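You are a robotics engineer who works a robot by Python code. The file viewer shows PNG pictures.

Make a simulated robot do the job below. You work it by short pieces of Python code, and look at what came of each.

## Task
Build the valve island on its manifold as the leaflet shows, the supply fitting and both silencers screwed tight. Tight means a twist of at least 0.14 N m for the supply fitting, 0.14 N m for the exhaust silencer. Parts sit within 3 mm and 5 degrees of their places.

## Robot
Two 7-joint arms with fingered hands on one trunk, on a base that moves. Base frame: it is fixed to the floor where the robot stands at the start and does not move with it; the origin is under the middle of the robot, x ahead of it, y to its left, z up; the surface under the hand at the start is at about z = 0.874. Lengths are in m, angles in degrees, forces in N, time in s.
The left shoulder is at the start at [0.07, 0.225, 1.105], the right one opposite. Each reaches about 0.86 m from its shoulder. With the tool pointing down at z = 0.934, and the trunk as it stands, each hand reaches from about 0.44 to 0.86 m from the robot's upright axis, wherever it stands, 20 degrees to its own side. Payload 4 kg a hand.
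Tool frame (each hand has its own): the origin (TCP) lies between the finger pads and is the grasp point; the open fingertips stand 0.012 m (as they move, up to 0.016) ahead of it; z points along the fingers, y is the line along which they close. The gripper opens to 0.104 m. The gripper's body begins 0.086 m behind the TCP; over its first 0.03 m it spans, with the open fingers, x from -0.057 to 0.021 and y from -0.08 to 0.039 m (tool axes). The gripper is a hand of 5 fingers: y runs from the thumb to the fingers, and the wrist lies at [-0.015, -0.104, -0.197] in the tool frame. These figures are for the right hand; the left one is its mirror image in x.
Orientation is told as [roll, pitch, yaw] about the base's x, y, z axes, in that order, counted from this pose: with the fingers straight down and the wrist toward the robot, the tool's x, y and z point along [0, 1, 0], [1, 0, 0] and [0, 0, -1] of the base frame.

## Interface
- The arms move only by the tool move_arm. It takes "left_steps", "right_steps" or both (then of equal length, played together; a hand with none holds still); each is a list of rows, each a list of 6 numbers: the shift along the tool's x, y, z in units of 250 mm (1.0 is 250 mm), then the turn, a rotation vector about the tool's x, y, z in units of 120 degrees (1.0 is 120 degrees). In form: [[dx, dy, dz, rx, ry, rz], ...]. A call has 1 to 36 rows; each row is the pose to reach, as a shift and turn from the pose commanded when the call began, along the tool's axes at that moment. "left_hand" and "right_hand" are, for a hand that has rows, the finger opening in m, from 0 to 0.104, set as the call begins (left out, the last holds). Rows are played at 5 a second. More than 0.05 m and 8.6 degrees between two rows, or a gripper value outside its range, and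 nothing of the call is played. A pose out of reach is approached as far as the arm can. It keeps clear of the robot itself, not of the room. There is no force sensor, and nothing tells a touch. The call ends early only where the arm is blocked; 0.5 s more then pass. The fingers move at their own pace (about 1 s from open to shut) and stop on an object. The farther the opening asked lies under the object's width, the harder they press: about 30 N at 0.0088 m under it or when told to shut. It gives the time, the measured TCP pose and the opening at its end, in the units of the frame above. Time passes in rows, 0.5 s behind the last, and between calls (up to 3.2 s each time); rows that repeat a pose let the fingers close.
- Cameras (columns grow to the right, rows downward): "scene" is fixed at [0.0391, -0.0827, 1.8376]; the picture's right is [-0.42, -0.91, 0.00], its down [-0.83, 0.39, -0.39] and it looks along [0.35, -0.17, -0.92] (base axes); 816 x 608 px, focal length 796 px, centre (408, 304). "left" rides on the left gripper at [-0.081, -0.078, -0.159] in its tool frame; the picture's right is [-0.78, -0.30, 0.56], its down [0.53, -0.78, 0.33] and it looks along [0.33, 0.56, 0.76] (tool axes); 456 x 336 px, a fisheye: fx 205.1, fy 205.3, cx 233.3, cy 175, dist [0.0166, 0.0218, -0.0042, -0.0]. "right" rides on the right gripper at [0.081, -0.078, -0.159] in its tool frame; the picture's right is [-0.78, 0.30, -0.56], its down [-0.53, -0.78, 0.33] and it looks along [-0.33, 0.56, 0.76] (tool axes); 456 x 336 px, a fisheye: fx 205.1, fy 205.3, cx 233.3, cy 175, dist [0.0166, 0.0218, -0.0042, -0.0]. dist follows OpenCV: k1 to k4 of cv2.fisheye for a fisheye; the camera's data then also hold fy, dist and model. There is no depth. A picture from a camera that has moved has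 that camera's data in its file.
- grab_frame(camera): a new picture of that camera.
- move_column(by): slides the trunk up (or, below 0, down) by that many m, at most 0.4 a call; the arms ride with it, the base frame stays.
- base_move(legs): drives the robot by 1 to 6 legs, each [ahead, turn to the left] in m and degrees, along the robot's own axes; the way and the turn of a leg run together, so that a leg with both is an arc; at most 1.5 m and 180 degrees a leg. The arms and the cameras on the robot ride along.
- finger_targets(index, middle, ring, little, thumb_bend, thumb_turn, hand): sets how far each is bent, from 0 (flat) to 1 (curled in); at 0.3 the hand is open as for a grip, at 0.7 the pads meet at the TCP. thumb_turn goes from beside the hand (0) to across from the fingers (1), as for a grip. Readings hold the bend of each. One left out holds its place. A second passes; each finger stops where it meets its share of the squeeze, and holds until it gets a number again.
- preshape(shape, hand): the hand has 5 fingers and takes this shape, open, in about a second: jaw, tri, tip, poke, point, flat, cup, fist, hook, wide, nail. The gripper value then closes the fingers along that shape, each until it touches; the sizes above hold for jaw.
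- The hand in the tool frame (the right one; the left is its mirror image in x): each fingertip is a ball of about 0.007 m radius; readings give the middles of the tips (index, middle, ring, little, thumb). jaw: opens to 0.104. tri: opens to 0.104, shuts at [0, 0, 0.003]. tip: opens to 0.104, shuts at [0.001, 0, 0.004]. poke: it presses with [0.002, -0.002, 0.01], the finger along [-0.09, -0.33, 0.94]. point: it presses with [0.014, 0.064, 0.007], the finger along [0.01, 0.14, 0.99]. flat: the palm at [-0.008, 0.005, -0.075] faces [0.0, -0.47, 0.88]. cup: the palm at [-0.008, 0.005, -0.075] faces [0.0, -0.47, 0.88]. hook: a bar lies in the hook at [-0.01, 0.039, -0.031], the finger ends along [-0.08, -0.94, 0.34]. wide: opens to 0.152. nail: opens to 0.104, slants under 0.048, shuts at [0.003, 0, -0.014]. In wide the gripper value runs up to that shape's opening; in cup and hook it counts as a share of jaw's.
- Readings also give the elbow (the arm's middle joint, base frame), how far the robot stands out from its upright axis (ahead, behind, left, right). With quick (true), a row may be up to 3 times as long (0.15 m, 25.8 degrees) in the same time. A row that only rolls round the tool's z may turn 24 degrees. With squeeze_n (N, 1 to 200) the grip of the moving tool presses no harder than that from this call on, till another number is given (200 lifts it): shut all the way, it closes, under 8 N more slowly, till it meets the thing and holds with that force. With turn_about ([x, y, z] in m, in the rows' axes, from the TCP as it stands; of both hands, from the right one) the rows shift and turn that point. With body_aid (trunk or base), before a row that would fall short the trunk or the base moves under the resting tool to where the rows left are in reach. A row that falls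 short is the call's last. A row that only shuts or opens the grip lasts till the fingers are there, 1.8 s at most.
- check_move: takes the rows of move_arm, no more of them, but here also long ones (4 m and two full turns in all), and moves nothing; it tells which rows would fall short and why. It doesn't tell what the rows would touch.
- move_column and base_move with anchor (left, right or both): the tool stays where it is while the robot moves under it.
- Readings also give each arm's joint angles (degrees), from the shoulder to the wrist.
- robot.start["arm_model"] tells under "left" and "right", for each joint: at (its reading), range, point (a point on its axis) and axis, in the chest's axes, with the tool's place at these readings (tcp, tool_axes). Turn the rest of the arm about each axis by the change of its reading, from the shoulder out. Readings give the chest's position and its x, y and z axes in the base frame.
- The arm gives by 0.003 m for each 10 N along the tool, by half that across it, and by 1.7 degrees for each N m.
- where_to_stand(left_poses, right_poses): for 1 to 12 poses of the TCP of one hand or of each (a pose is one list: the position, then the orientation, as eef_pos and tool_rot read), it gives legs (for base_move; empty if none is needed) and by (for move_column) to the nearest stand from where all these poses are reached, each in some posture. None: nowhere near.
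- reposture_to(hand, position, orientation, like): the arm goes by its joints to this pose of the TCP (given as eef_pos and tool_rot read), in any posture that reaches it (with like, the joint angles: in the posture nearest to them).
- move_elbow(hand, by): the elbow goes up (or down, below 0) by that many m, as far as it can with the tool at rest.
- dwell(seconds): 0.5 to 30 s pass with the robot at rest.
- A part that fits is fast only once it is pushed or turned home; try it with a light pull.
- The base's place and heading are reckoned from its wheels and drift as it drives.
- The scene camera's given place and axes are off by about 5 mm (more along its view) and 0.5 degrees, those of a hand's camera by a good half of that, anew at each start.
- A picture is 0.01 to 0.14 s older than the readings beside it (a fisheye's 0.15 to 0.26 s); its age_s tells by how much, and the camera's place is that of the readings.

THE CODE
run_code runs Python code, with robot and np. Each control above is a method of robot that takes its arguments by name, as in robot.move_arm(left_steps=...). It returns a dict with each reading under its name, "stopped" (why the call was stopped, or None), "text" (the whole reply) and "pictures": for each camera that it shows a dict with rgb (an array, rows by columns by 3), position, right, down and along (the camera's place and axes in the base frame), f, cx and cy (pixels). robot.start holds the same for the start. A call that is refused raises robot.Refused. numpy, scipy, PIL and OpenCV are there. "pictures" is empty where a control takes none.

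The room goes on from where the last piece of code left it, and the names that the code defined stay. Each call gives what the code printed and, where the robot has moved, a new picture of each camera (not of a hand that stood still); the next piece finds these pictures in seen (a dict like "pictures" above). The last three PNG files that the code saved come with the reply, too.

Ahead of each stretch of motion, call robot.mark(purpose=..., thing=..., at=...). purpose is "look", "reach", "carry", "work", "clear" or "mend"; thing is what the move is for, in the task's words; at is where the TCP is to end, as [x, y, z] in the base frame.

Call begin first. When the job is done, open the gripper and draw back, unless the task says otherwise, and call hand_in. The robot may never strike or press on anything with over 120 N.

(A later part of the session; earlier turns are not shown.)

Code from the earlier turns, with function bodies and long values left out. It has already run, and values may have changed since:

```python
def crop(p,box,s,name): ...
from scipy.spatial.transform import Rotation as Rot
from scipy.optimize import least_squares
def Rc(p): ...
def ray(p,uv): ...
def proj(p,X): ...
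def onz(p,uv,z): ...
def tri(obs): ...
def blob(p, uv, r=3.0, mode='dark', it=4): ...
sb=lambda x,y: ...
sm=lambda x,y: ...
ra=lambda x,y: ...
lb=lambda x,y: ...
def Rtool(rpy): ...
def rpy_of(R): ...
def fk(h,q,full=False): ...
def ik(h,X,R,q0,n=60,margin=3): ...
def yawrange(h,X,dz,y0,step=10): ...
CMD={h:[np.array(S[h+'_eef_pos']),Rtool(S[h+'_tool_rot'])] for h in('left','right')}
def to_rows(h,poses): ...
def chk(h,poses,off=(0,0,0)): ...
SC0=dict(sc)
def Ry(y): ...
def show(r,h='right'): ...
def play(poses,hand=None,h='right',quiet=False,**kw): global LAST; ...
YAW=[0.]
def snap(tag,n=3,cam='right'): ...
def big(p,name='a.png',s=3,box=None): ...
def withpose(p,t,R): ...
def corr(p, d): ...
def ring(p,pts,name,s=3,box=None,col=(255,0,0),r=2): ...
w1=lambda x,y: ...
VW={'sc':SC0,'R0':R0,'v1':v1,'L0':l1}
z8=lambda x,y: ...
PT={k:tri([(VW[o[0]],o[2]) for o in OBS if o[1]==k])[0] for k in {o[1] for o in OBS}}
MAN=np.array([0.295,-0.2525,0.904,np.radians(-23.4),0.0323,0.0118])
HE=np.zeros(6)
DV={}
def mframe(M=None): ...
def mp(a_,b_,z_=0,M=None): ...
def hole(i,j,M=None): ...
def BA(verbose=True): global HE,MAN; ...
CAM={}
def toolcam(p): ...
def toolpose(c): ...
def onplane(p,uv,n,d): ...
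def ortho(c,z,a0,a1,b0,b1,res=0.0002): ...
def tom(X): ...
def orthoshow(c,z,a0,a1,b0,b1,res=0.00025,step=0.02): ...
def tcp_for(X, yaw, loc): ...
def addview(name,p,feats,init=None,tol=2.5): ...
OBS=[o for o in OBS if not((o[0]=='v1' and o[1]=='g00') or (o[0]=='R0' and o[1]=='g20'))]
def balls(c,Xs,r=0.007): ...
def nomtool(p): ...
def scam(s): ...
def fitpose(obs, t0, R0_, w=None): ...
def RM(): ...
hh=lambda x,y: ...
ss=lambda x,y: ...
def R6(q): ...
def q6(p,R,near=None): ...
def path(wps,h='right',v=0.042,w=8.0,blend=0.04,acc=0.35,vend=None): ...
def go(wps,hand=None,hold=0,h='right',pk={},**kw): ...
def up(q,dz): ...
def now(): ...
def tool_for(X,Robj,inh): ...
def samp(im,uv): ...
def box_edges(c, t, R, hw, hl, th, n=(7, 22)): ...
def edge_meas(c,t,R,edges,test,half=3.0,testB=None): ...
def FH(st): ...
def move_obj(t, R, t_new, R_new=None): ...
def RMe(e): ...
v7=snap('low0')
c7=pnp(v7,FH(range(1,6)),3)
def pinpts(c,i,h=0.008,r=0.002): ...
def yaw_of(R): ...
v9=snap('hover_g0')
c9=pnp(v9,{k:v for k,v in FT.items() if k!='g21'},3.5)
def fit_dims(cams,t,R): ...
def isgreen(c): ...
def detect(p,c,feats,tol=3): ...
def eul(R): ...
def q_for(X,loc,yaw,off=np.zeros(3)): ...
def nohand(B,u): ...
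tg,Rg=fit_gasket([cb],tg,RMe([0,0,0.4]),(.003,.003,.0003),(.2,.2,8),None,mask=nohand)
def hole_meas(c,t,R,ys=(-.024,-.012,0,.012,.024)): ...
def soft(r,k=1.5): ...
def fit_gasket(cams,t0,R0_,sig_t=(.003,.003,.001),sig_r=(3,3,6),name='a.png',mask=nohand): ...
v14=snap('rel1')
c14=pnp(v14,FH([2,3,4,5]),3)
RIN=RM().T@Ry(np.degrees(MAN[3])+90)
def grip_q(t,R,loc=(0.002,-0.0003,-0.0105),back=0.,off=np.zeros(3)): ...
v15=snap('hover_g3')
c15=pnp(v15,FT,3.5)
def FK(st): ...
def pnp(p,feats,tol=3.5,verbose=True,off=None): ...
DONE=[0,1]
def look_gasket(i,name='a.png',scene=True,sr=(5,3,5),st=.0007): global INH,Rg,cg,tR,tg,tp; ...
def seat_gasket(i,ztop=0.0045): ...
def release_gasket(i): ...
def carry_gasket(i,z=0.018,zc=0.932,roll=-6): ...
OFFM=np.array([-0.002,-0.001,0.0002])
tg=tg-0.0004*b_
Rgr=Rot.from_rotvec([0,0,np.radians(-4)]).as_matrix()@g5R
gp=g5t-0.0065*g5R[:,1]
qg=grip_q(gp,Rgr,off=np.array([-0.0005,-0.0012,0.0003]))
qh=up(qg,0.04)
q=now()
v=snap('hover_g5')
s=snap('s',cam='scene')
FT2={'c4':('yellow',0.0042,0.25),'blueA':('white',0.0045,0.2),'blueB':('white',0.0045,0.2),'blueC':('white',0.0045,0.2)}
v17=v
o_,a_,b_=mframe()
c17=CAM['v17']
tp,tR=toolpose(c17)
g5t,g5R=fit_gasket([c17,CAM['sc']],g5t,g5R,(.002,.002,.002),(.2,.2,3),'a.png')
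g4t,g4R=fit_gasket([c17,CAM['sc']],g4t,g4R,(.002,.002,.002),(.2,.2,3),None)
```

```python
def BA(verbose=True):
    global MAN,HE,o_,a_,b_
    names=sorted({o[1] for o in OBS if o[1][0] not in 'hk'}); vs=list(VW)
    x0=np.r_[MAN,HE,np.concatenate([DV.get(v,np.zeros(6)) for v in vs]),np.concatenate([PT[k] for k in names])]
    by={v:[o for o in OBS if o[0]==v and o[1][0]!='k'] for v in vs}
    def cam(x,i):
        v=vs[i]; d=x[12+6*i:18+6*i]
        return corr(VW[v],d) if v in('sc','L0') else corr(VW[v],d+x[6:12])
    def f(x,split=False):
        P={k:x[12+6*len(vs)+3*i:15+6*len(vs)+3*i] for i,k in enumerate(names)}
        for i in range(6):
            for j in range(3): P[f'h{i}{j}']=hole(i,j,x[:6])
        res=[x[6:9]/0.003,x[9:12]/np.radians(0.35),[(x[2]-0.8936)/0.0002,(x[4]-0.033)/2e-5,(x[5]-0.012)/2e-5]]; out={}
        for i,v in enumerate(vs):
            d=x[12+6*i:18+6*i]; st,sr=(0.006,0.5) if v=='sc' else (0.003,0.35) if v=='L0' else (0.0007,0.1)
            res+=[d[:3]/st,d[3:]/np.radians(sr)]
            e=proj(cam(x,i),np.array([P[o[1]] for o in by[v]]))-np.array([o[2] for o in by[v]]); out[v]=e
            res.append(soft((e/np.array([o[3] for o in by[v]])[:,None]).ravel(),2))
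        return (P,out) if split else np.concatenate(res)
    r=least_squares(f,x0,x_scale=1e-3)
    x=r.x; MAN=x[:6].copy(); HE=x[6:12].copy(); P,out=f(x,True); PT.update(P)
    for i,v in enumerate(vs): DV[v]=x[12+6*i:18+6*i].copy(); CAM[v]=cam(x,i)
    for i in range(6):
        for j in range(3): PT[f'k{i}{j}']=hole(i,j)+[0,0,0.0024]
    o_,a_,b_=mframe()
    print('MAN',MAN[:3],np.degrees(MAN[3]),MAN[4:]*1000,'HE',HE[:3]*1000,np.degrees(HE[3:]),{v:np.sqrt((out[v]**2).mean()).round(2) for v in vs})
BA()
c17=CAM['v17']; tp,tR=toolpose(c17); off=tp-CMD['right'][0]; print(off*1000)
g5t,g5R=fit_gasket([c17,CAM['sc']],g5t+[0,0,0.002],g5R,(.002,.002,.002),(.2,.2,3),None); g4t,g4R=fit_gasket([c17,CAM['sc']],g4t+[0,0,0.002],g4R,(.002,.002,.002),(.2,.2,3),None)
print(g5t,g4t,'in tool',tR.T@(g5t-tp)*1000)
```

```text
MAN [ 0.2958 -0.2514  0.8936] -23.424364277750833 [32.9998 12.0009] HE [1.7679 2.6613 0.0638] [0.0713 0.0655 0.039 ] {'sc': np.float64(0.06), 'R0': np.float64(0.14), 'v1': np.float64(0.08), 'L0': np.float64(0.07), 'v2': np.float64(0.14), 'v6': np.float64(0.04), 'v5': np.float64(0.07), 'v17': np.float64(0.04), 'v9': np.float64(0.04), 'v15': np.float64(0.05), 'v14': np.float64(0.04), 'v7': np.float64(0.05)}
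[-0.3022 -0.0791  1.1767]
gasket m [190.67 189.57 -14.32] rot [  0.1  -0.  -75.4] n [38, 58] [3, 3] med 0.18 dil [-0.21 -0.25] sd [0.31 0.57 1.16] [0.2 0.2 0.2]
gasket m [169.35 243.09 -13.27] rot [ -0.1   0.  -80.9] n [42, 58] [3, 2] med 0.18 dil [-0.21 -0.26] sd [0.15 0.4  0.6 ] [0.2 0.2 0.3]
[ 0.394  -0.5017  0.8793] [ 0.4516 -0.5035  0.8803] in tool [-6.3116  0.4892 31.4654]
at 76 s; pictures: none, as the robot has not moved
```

```python
q=now(); q[:3]+=CMD['right'][1]@[-0.0015,0.0008,0]; q[2]=0.8686
go([q],pk=dict(v=0.016,vend=0.2))
r=play([tuple(CMD['right'])],hand=0.0,squeeze_n=5)
v=snap('closed'); 
FT2={'blueA':('white',0.0045,0.2),'blueB':('white',0.0045,0.2),'blueC':('white',0.0045,0.2),'g4_0':('ngreen',0.0025,0.25),'g4_1':('ngreen',0.003,0.25)}
c=pnp(v,FT2,3.5,off=np.array([-0.0003,-0.0001,0.0015])); tp,tR=toolpose(c)
t,R=fit_gasket([c],g5t*[1,1,0]+[0,0,0.8803],g5R,(.002,.002,.0005),(1,1,5),'a.png'); INH=(tR.T@(t-tp),tR.T@R)
print('gasket in tool',INH[0]*1000, np.degrees(Rot.from_matrix(INH[1]@RIN).as_rotvec()))
```

```text
t 77.7 pos [0.3947, -0.497, 0.8696] rot [0.2, 0.0, -12.6] gap 0.0271 stopped None
  cmd [ 0.3956 -0.497   0.8686] [ -0.01   0.   -12.78] tips [0.002, 0.02, -0.0127] [0.0037, -0.0222, -0.0153] q [-15.0, 22.6, 25.7, 91.4, 34.9, -50.9, -13.6]
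t 79.2 pos [0.3947, -0.4972, 0.8695] rot [0.1, 0.0, -12.6] gap 0.0111 stopped None
  cmd [ 0.3956 -0.497   0.8686] [ -0.01   0.   -12.78] tips [0.0034, 0.0133, -0.0125] [0.0025, -0.0159, -0.0142] q [-14.9, 22.6, 25.7, 91.3, 34.8, -50.9, -13.6]
pnp n 5 rms 0.27 tool-cmd [-0.62 -0.14  1.05]
gasket m [190.61 187.94 -13.44] rot [ -0.   -0.4 -78. ] n [25] [3] med 0.46 dil [-0.35] sd [0.22 0.31 0.48] [0.9 0.8 0.6]
gasket in tool [ -4.2838  -1.5973 -10.4887] [ 0.4083  0.0236 -0.9658]
at 79 s; pictures: scene, right, a.png
```

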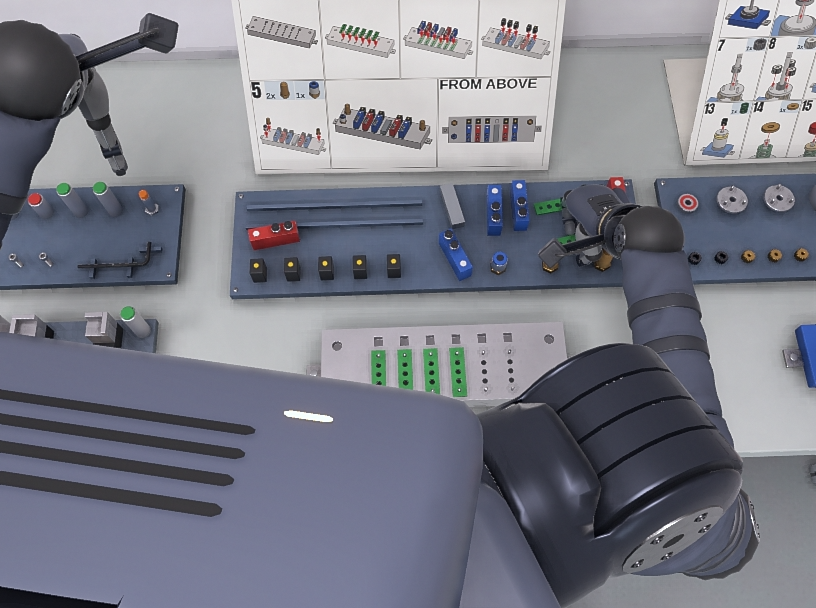

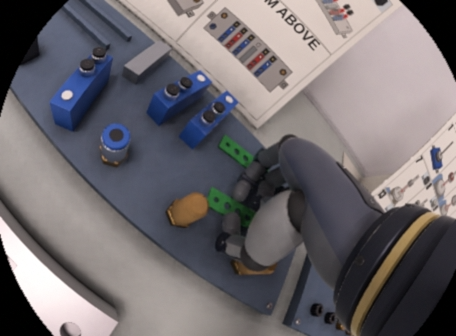

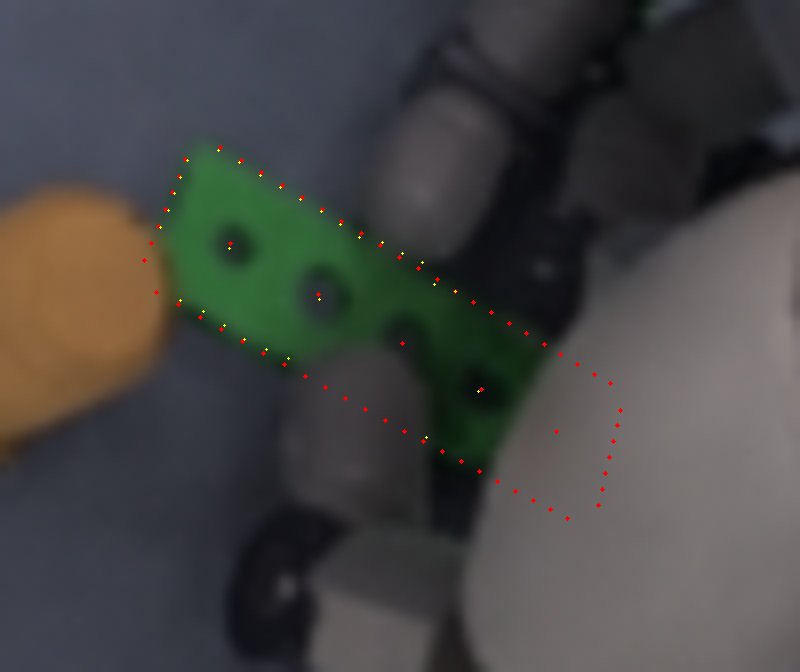

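```python
INH=(np.array([-0.0043,-0.0005,-0.0104]),Rot.from_rotvec(np.radians([6,0,0.5])).as_matrix()@RIN.T)
def carry_gasket(i,z=0.02,zc=0.94,roll=-6):
    qT=tool_for(hole(i,1)+[0,0,z]-OFFM,RMe([0,roll,0]),INH)
    q=now(); q0=q.copy(); q0[2]=zc; q1=qT.copy(); q1[2]=zc-0.005
    robot.mark(purpose='carry',thing='gasket',at=list(map(float,qT[:3]-[0,0,z-0.004])))
    Q=path([q0,q1,qT],v=0.036,acc=0.22,vend=0.25,blend=0.018); Q=np.vstack([Q,Q[-1],Q[-1]])
    play([(x[:3],R6(x)) for x in Q]); YAW[0]=qT[3]
OFFM=np.array([-0.0015,-0.001,0.0003])
carry_gasket(4); look_gasket(4,sr=(8,4,5),st=0.001)
```

```text
t 82.9 pos [0.2741, -0.2942, 0.9034] rot [-0.1, 0.1, 66.9] gap 0.0104 stopped None
  cmd [ 0.2739 -0.2937  0.9029] [ 0.03 -0.   67.07] tips [0.0039, 0.0118, -0.0132] [0.0025, -0.0159, -0.0142] q [-33.1, 36.9, 8.5, 114.0, 70.5, -64.5, -69.5]
pnp n 5 rms 0.15 tool-cmd [-1.18 -1.34  0.56]
gasket m [50.4   0.93 19.02] rot [ 2.9 -5.2  1.5] n [30, 27] [3, 2] med 0.41 dil [0.09 0.06] sd [0.15 0.14 0.3 ] [0.8 2.1 0.4]
err [ 0.9   0.93 19.02] inh [-4.82 -1.24 -9.14] [ 5.  -2.8 -1.3]
at 83 s; pictures: scene, right, a.png
```

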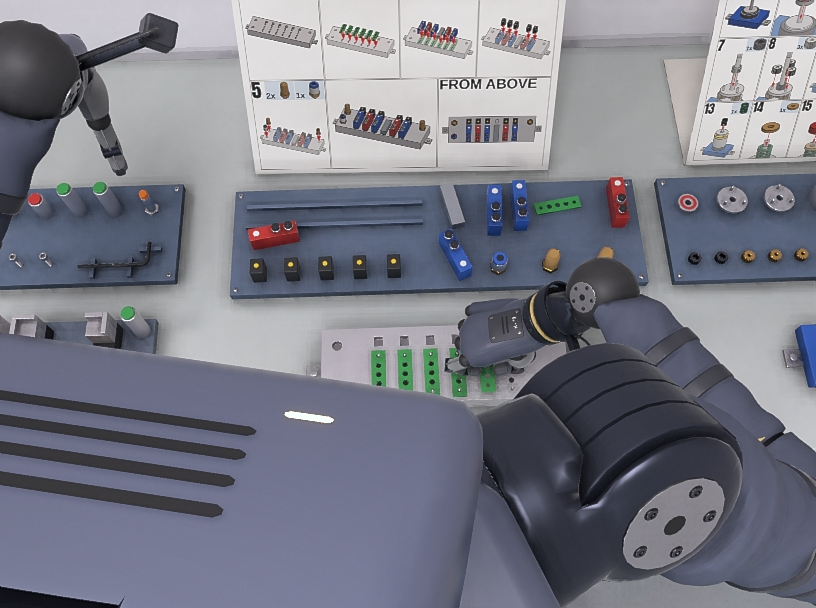

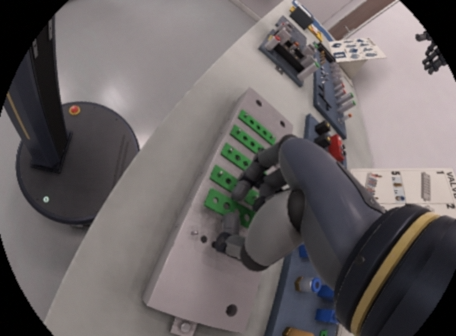

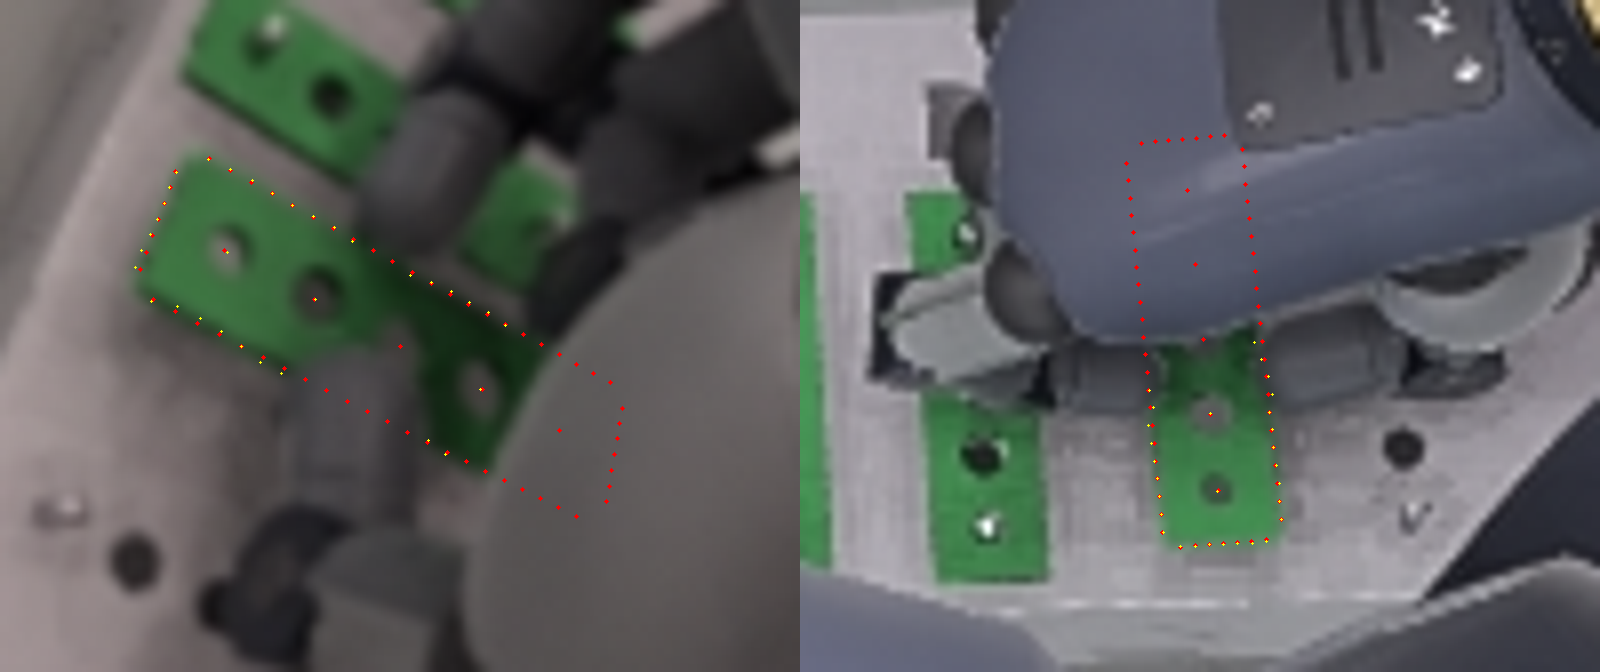

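```python
seat_gasket(4,0.0045); look_gasket(4)
```

```text
t 84.2 pos [0.274, -0.2929, 0.8885] rot [-0.1, 0.0, 65.5] gap 0.0104 stopped None
  cmd [ 0.2735 -0.2924  0.8884] [ 0.03 -0.   65.55] tips [0.0039, 0.0118, -0.0132] [0.0025, -0.0159, -0.0142] q [-32.5, 35.7, 7.3, 111.9, 69.5, -62.9, -70.2]
pnp n 3 rms 0.05 tool-cmd [-0.71 -0.6   0.76]
gasket m [49.12  0.78  5.08] rot [ 4.4 -4.1 -0.4] n [29, 28] [2, 2] med 0.4 dil [0.45 0.04] sd [0.19 0.16 0.38] [1.2 2.1 0.6]
err [-0.38  0.78  5.08] inh [-5.42 -1.71 -9.53] [ 3.9 -4.4 -0.7]
at 84 s; pictures: scene, right, a.png
```

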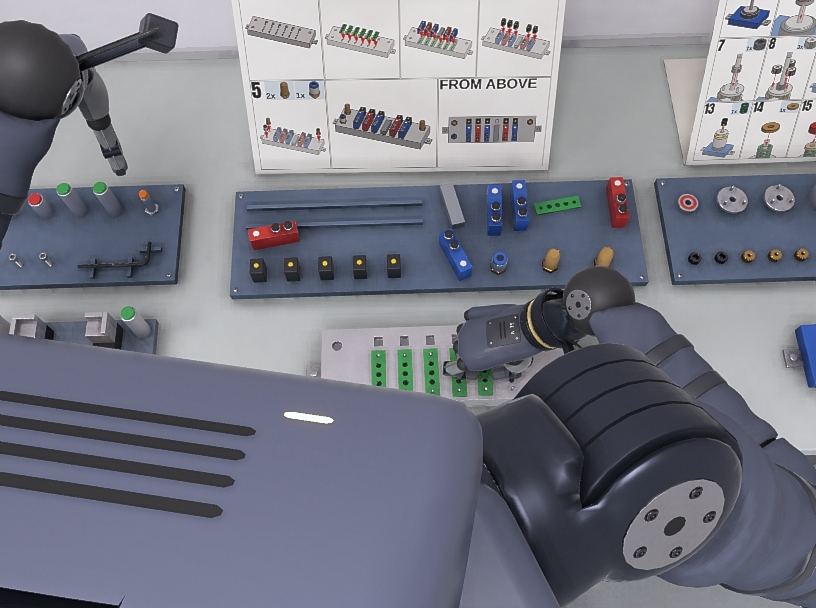

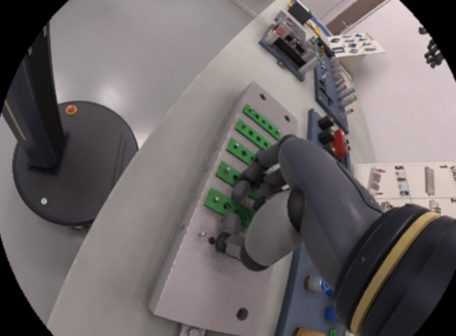

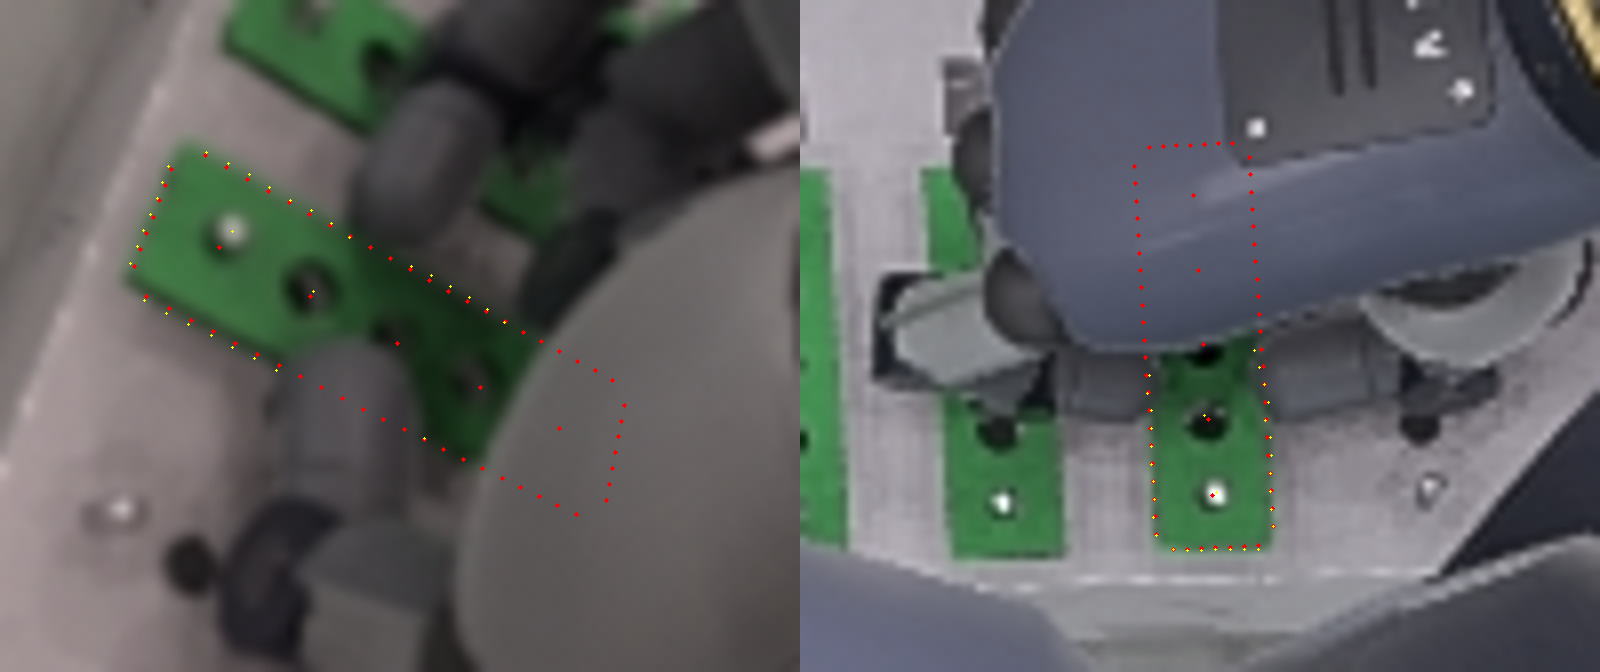

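```python
for n,us,uh in(('leaf br',(548.2,170.2),(716/3,428/3)),('frame T',(230+828/4,667/4),(500/3,189/3)),('T2',(230+831/4,315/4),(676/3,-2/3)),('frame r',(230+1284/4,306/4),(924/3,218/3))):
    X,r=tri([(CAM['sc'],np.array(us)),(c17,np.array(uh))]); print(n,(tom(X)*1000).round(1),X[2].round(4),r)
def release_gasket(i):
    q=now(); robot.mark(purpose='clear',thing='gasket',at=list(map(float,q[:3]+[0,0,0.03])))
    go([up(q,0.001)],hand=0.027,hold=1); DONE.append(i)
release_gasket(4)
OFF2=np.array([-0.0005,-0.0001,0.0008])
qg=grip_q(g4t,g4R,off=OFF2); qh=up(qg,0.016)
robot.mark(purpose='reach',thing='gasket',at=list(map(float,qg[:3])))
q=now()
go([(q[0],q[1],0.94,*q[3:]),(qh[0],qh[1],0.94,qh[3]),qh],hold=2,pk=dict(blend=0.025))
v=snap('hover_g4'); s=snap('s',cam='scene')
c=pnp(v,{k:FT2[k] for k in('blueA','blueB','blueC')},3.5,off=OFF2); tp,tR=toolpose(c)
t,R=fit_gasket([c,CAM['sc']],g4t,g4R,(.002,.002,.0005),(.2,.2,3),'a.png'); print('in tool',tR.T@(t-tp)*1000,np.degrees(Rot.from_matrix(tR.T@R@RIN).as_rotvec()))
big(s,'b.png',6,(310,310,580,410))
```

```text
leaf br [163.1 306.1 -24.4] 0.8692 [array([-0.9,  0.2]), array([0.8, 0.5])]
frame T [  5.5 313.7 -16.8] 0.8768 [array([ 0.2, -0.3]), array([-0.4,  0.1])]
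T2 [  4.4 381.6  87.8] 0.9814 [array([-1.6,  1.4]), array([2. , 0.3])]
frame r [156.1 376.8  94.2] 0.9877 [array([-0.5,  0.1]), array([0.4, 0.3])]
t 85.1 pos [0.274, -0.2933, 0.8904] rot [-0.1, 0.0, 65.5] gap 0.0244 stopped None
  cmd [ 0.2735 -0.2924  0.8894] [ 0.03 -0.   65.55] tips [0.0018, 0.0195, -0.0129] [0.0021, -0.0214, -0.0142] q [-32.6, 35.7, 7.4, 112.0, 69.5, -62.9, -70.2]
t 88.7 pos [0.4541, -0.5061, 0.8838] rot [0.2, -0.1, -14.1] gap 0.027 stopped None
  cmd [ 0.4519 -0.5053  0.885 ] [  0.13  -0.03 -14.3 ] tips [0.0018, 0.0205, -0.0136] [0.0022, -0.022, -0.015] q [-5.4, 25.9, 21.0, 85.4, 31.2, -53.1, -8.3]
pnp n 3 rms 0.09 tool-cmd [0.04 0.53 0.78]
gasket m [169.44 243.33 -13.56] rot [ -0.1   0.  -80.8] n [39, 58] [2, 2] med 0.17 dil [-0.28 -0.25] sd [0.15 0.26 0.47] [0.2 0.2 0.2]
in tool [ 1.0956 -0.4532  5.7705] [-0.0044  0.0369  0.1379]
at 89 s; pictures: scene, right, a.png, b.png
```

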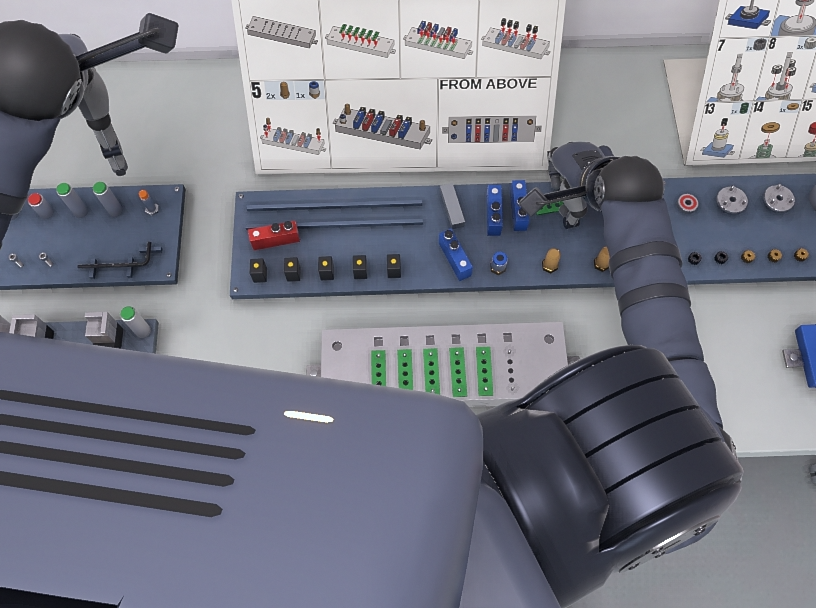

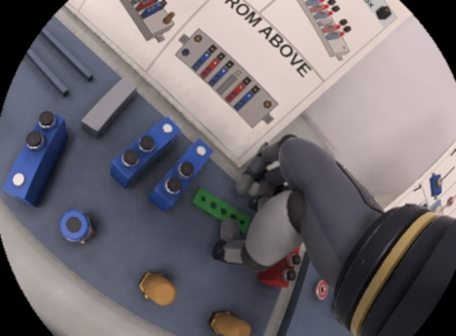

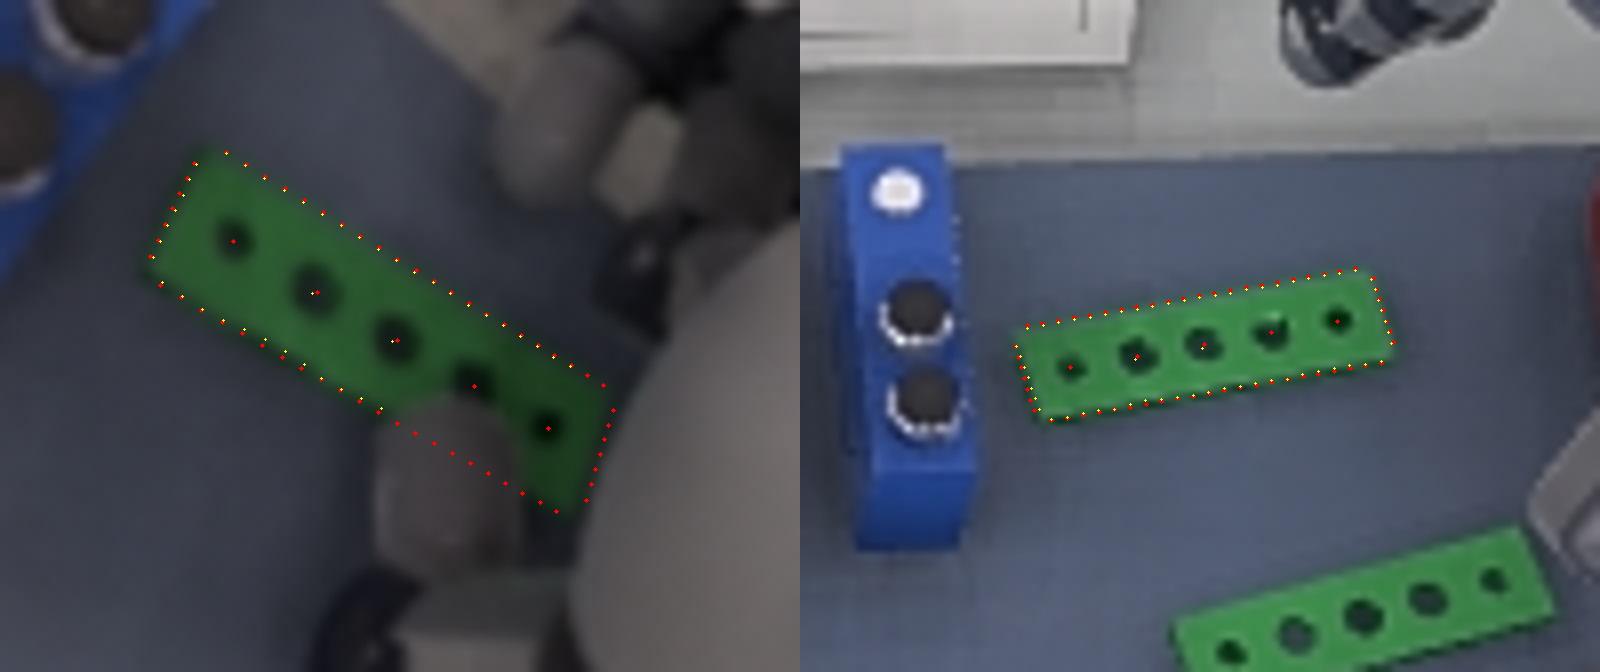

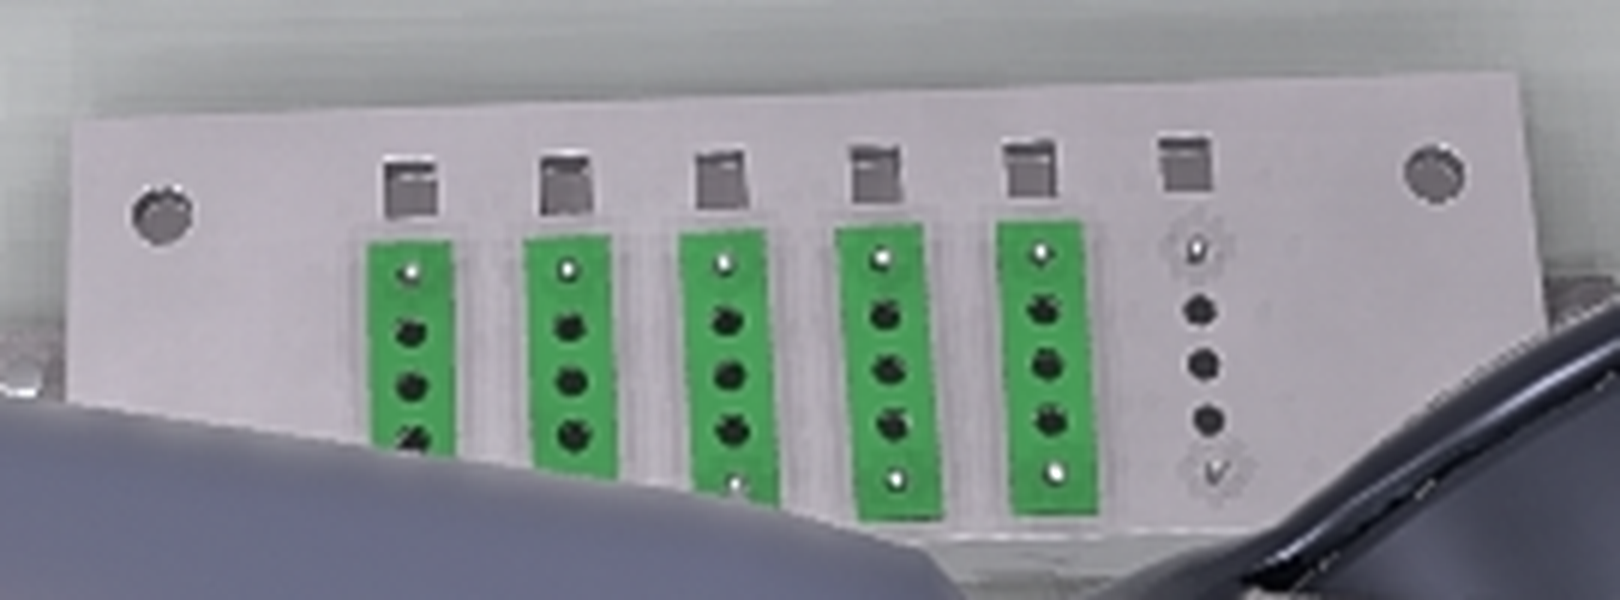

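```python
VW['v18']=v
for k,uv,sg in c['ob']: OBS.append(('v18',k,uv,sg))
v18=v; c18=c
q=now(); q[:3]+=CMD['right'][1]@[-0.0007,0.0003,0]; q[2]=0.8686
go([q],pk=dict(v=0.008))
r=play([tuple(CMD['right'])],hand=0.0,squeeze_n=5)
assert 0.009<r['right_finger_gap']<0.014
INH=(np.array([0.0018,-0.001,-0.0097]),Rot.from_rotvec(np.radians([5,-1,0])).as_matrix()@RIN.T)
OFFM=np.array([-0.001,-0.001,0.0005])
carry_gasket(5,roll=-5); look_gasket(5,sr=(8,4,5),st=0.0008)
```

```text
t 89.9 pos [0.452, -0.5057, 0.8684] rot [0.2, -0.1, -14.1] gap 0.027 stopped None
  cmd [ 0.452  -0.5061  0.8686] [  0.13  -0.03 -14.3 ] tips [0.0018, 0.0205, -0.0136] [0.0022, -0.022, -0.015] q [-4.9, 25.5, 20.3, 82.4, 31.5, -50.4, -9.6]
t 91.4 pos [0.4521, -0.5056, 0.8688] rot [0.2, -0.1, -14.1] gap 0.0111 stopped None
  cmd [ 0.452  -0.5061  0.8686] [  0.13  -0.03 -14.3 ] tips [0.0021, 0.0133, -0.0116] [0.0034, -0.0158, -0.0151] q [-4.9, 25.5, 20.3, 82.4, 31.5, -50.5, -9.6]
t 95.2 pos [0.2659, -0.3258, 0.9025] rot [1.1, 0.0, 66.5] gap 0.0108 stopped None
  cmd [ 0.2659 -0.3259  0.9033] [ 1.    0.   66.53] tips [0.0021, 0.0133, -0.0116] [0.0026, -0.0162, -0.014] q [-34.8, 38.0, 13.1, 110.8, 75.7, -66.7, -74.3]
pnp n 6 rms 0.11 tool-cmd [-2.17 -0.43  0.06]
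gasket m [82.3  -1.34 19.12] rot [  3.4 -10.   -3. ] n [37, 32] [2, 3] med 0.4 dil [ 0.01 -0.01] sd [0.12 0.13 0.26] [0.9 1.8 0.4]
err [-0.2  -1.34 19.12] inh [ 1.84 -0.87 -9.25] [ 9.9 -4.1  3. ]
at 95 s; pictures: scene, right, a.png
```

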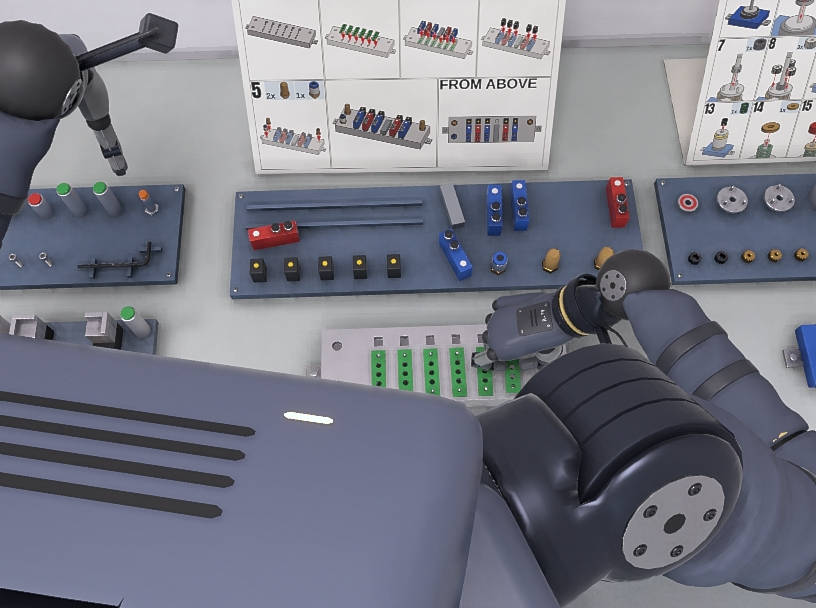

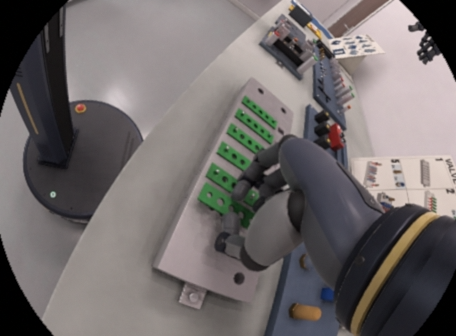

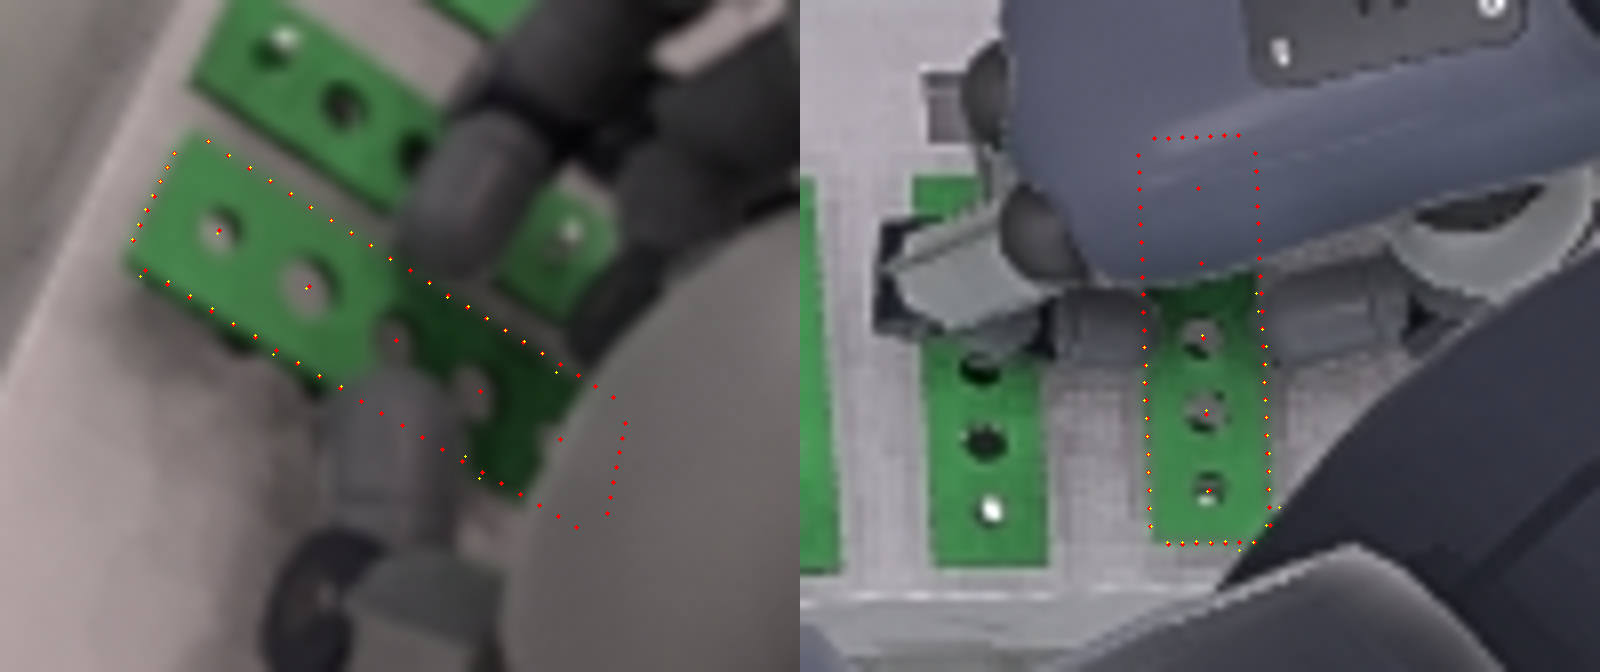

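```python
def square(R):  # turn about z so that the long axis points along b
    return Rot.from_rotvec([0,0,MAN[3]-np.radians(yaw_of(R))]).as_matrix()@R
def seat_gasket(i,ztop=0.0045,droll=0):
    e=eul(Rg); Rn=square(RMe([e[0],e[1]+droll,0]))
    qa=move_obj(tg,Rg,hole(i,1)+[0,0,0.014],Rn); qb=move_obj(tg,Rg,hole(i,1)+[0,0,ztop],Rn)
    Q=[qa,qa+(qb-qa)*0.15,qa+(qb-qa)*0.4,qa+(qb-qa)*0.7,qb,qb]
    play([(x[:3],R6(x)) for x in Q]); YAW[0]=qb[3]
seat_gasket(5,0.0047,1.5); look_gasket(5)
```

```text
t 96.6 pos [0.2668, -0.3272, 0.8891] rot [1.0, -1.3, 69.1] gap 0.0107 stopped None
  cmd [ 0.2671 -0.3262  0.889 ] [ 0.92 -1.5  69.08] tips [0.0021, 0.0133, -0.0116] [0.0026, -0.0162, -0.014] q [-32.9, 38.0, 11.3, 106.8, 77.9, -66.9, -79.7]
pnp n 4 rms 0.1 tool-cmd [-1.68 -0.81  0.36]
gasket m [82.88  0.7   5.25] rot [ 0.7 -7.8 -0.3] n [36, 31] [2, 3] med 0.39 dil [0.44 0.04] sd [0.13 0.14 0.25] [0.8 1.7 0.4]
err [0.38 0.7  5.25] inh [ 1.7  -1.22 -9.48] [ 9.  -1.5  3. ]
at 97 s; pictures: scene, right, a.png
```

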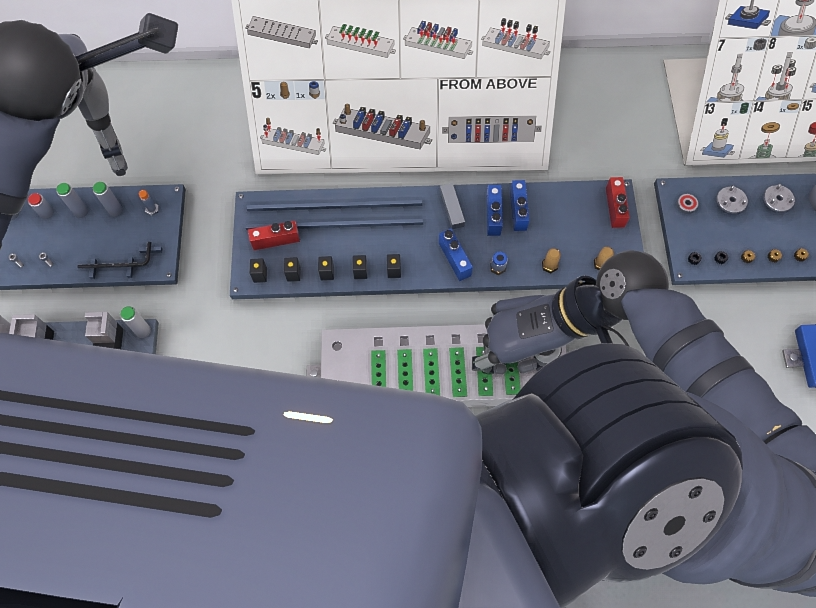

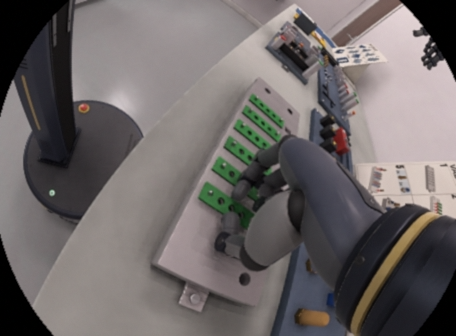

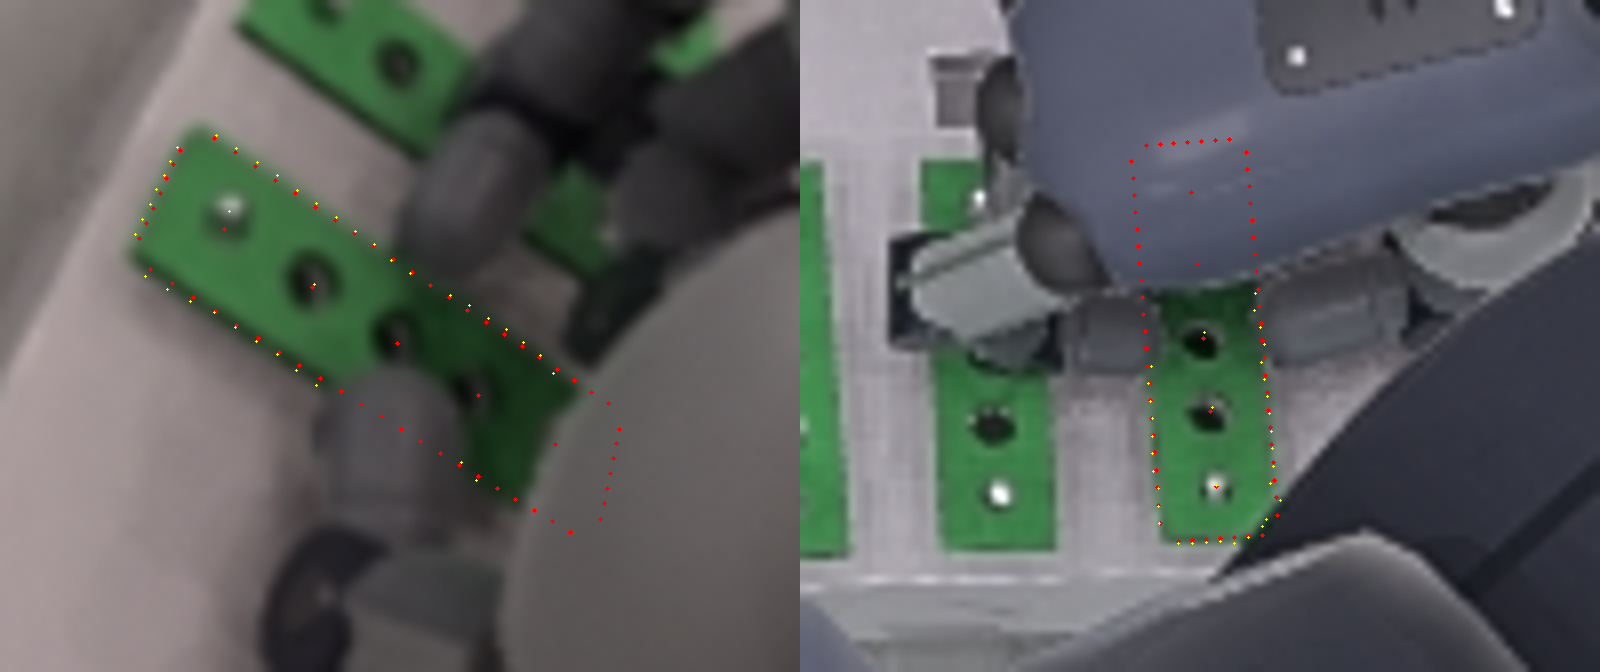

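```python
release_gasket(5)
q=now(); go([(q[0],q[1],0.94,*q[3:]),(q[0]+0.04,q[1]-0.003,0.965,55)],hold=2,pk=dict(blend=0.025))
v19=snap('allg'); s19=snap('s',cam='scene'); c19=pnp(v19,{**FK(DONE),**{f'c{i}':('yellow',0.0042,0.2) for i in range(5)}},3)
for i in range(6):
    fit_gasket([c19,scam(s19)],hole(i,1)+[0,0,0.002],RM(),(.002,.002,.003),(3,1,3),None)
big(v19,'a.png',3); big(c18,'b.png',7,(0,95,220,220))
```

```text
t 97.5 pos [0.2666, -0.3267, 0.8893] rot [1.0, -1.4, 69.1] gap 0.0238 stopped None
  cmd [ 0.2671 -0.3262  0.89  ] [ 0.92 -1.5  69.08] tips [0.0021, 0.0191, -0.013] [0.0033, -0.0211, -0.0135] q [-33.0, 38.0, 11.4, 106.9, 78.0, -66.9, -79.6]
t 99.0 pos [0.3068, -0.3294, 0.9634] rot [0.3, 0.0, 54.8] gap 0.027 stopped None
  cmd [ 0.3071 -0.3292  0.965 ] [ 0.  0. 55.] tips [0.0025, 0.0215, -0.0147] [0.002, -0.0225, -0.0139] q [-32.5, 39.0, 18.5, 118.9, 72.3, -68.1, -55.3]
pnp n 19 rms 0.13 tool-cmd [-0.9  -0.8   0.33]
gasket m [-82.9    0.9    0.82] rot [-0.5  0.6 -0.1] n [58, 40] [0, 3] med 0.26 dil [ 0.06 -0.06] sd [0.1  0.16 0.19] [0.6 0.9 0.3]
gasket m [-49.47   0.86   1.31] rot [-0.9  0.6  0.4] n [57, 44] [0, 3] med 0.25 dil [ 0.13 -0.09] sd [0.08 0.14 0.18] [0.5 0.9 0.3]
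gasket m [-16.65   0.91   1.47] rot [-0.7  0.4  0.8] n [57, 48] [0, 4] med 0.25 dil [ 0.15 -0.08] sd [0.07 0.14 0.19] [0.5 0.9 0.2]
gasket m [16.76  0.73  1.7 ] rot [-0.2  0.4  0.9] n [58, 58] [2, 5] med 0.29 dil [ 0.15 -0.04] sd [0.07 0.11 0.19] [0.5 0.9 0.2]
gasket m [49.67  0.86  1.74] rot [-0.8  0.2 -0.7] n [58, 58] [5, 5] med 0.26 dil [ 0.15 -0.04] sd [0.06 0.11 0.22] [0.5 1.  0.2]
gasket m [82.99  0.86  2.  ] rot [-1.6 -0.1  0. ] n [58, 58] [5, 5] med 0.35 dil [ 0.08 -0.01] sd [0.06 0.11 0.28] [0.6 1.  0.2]
at 99 s; pictures: scene, right, a.png, b.png
```

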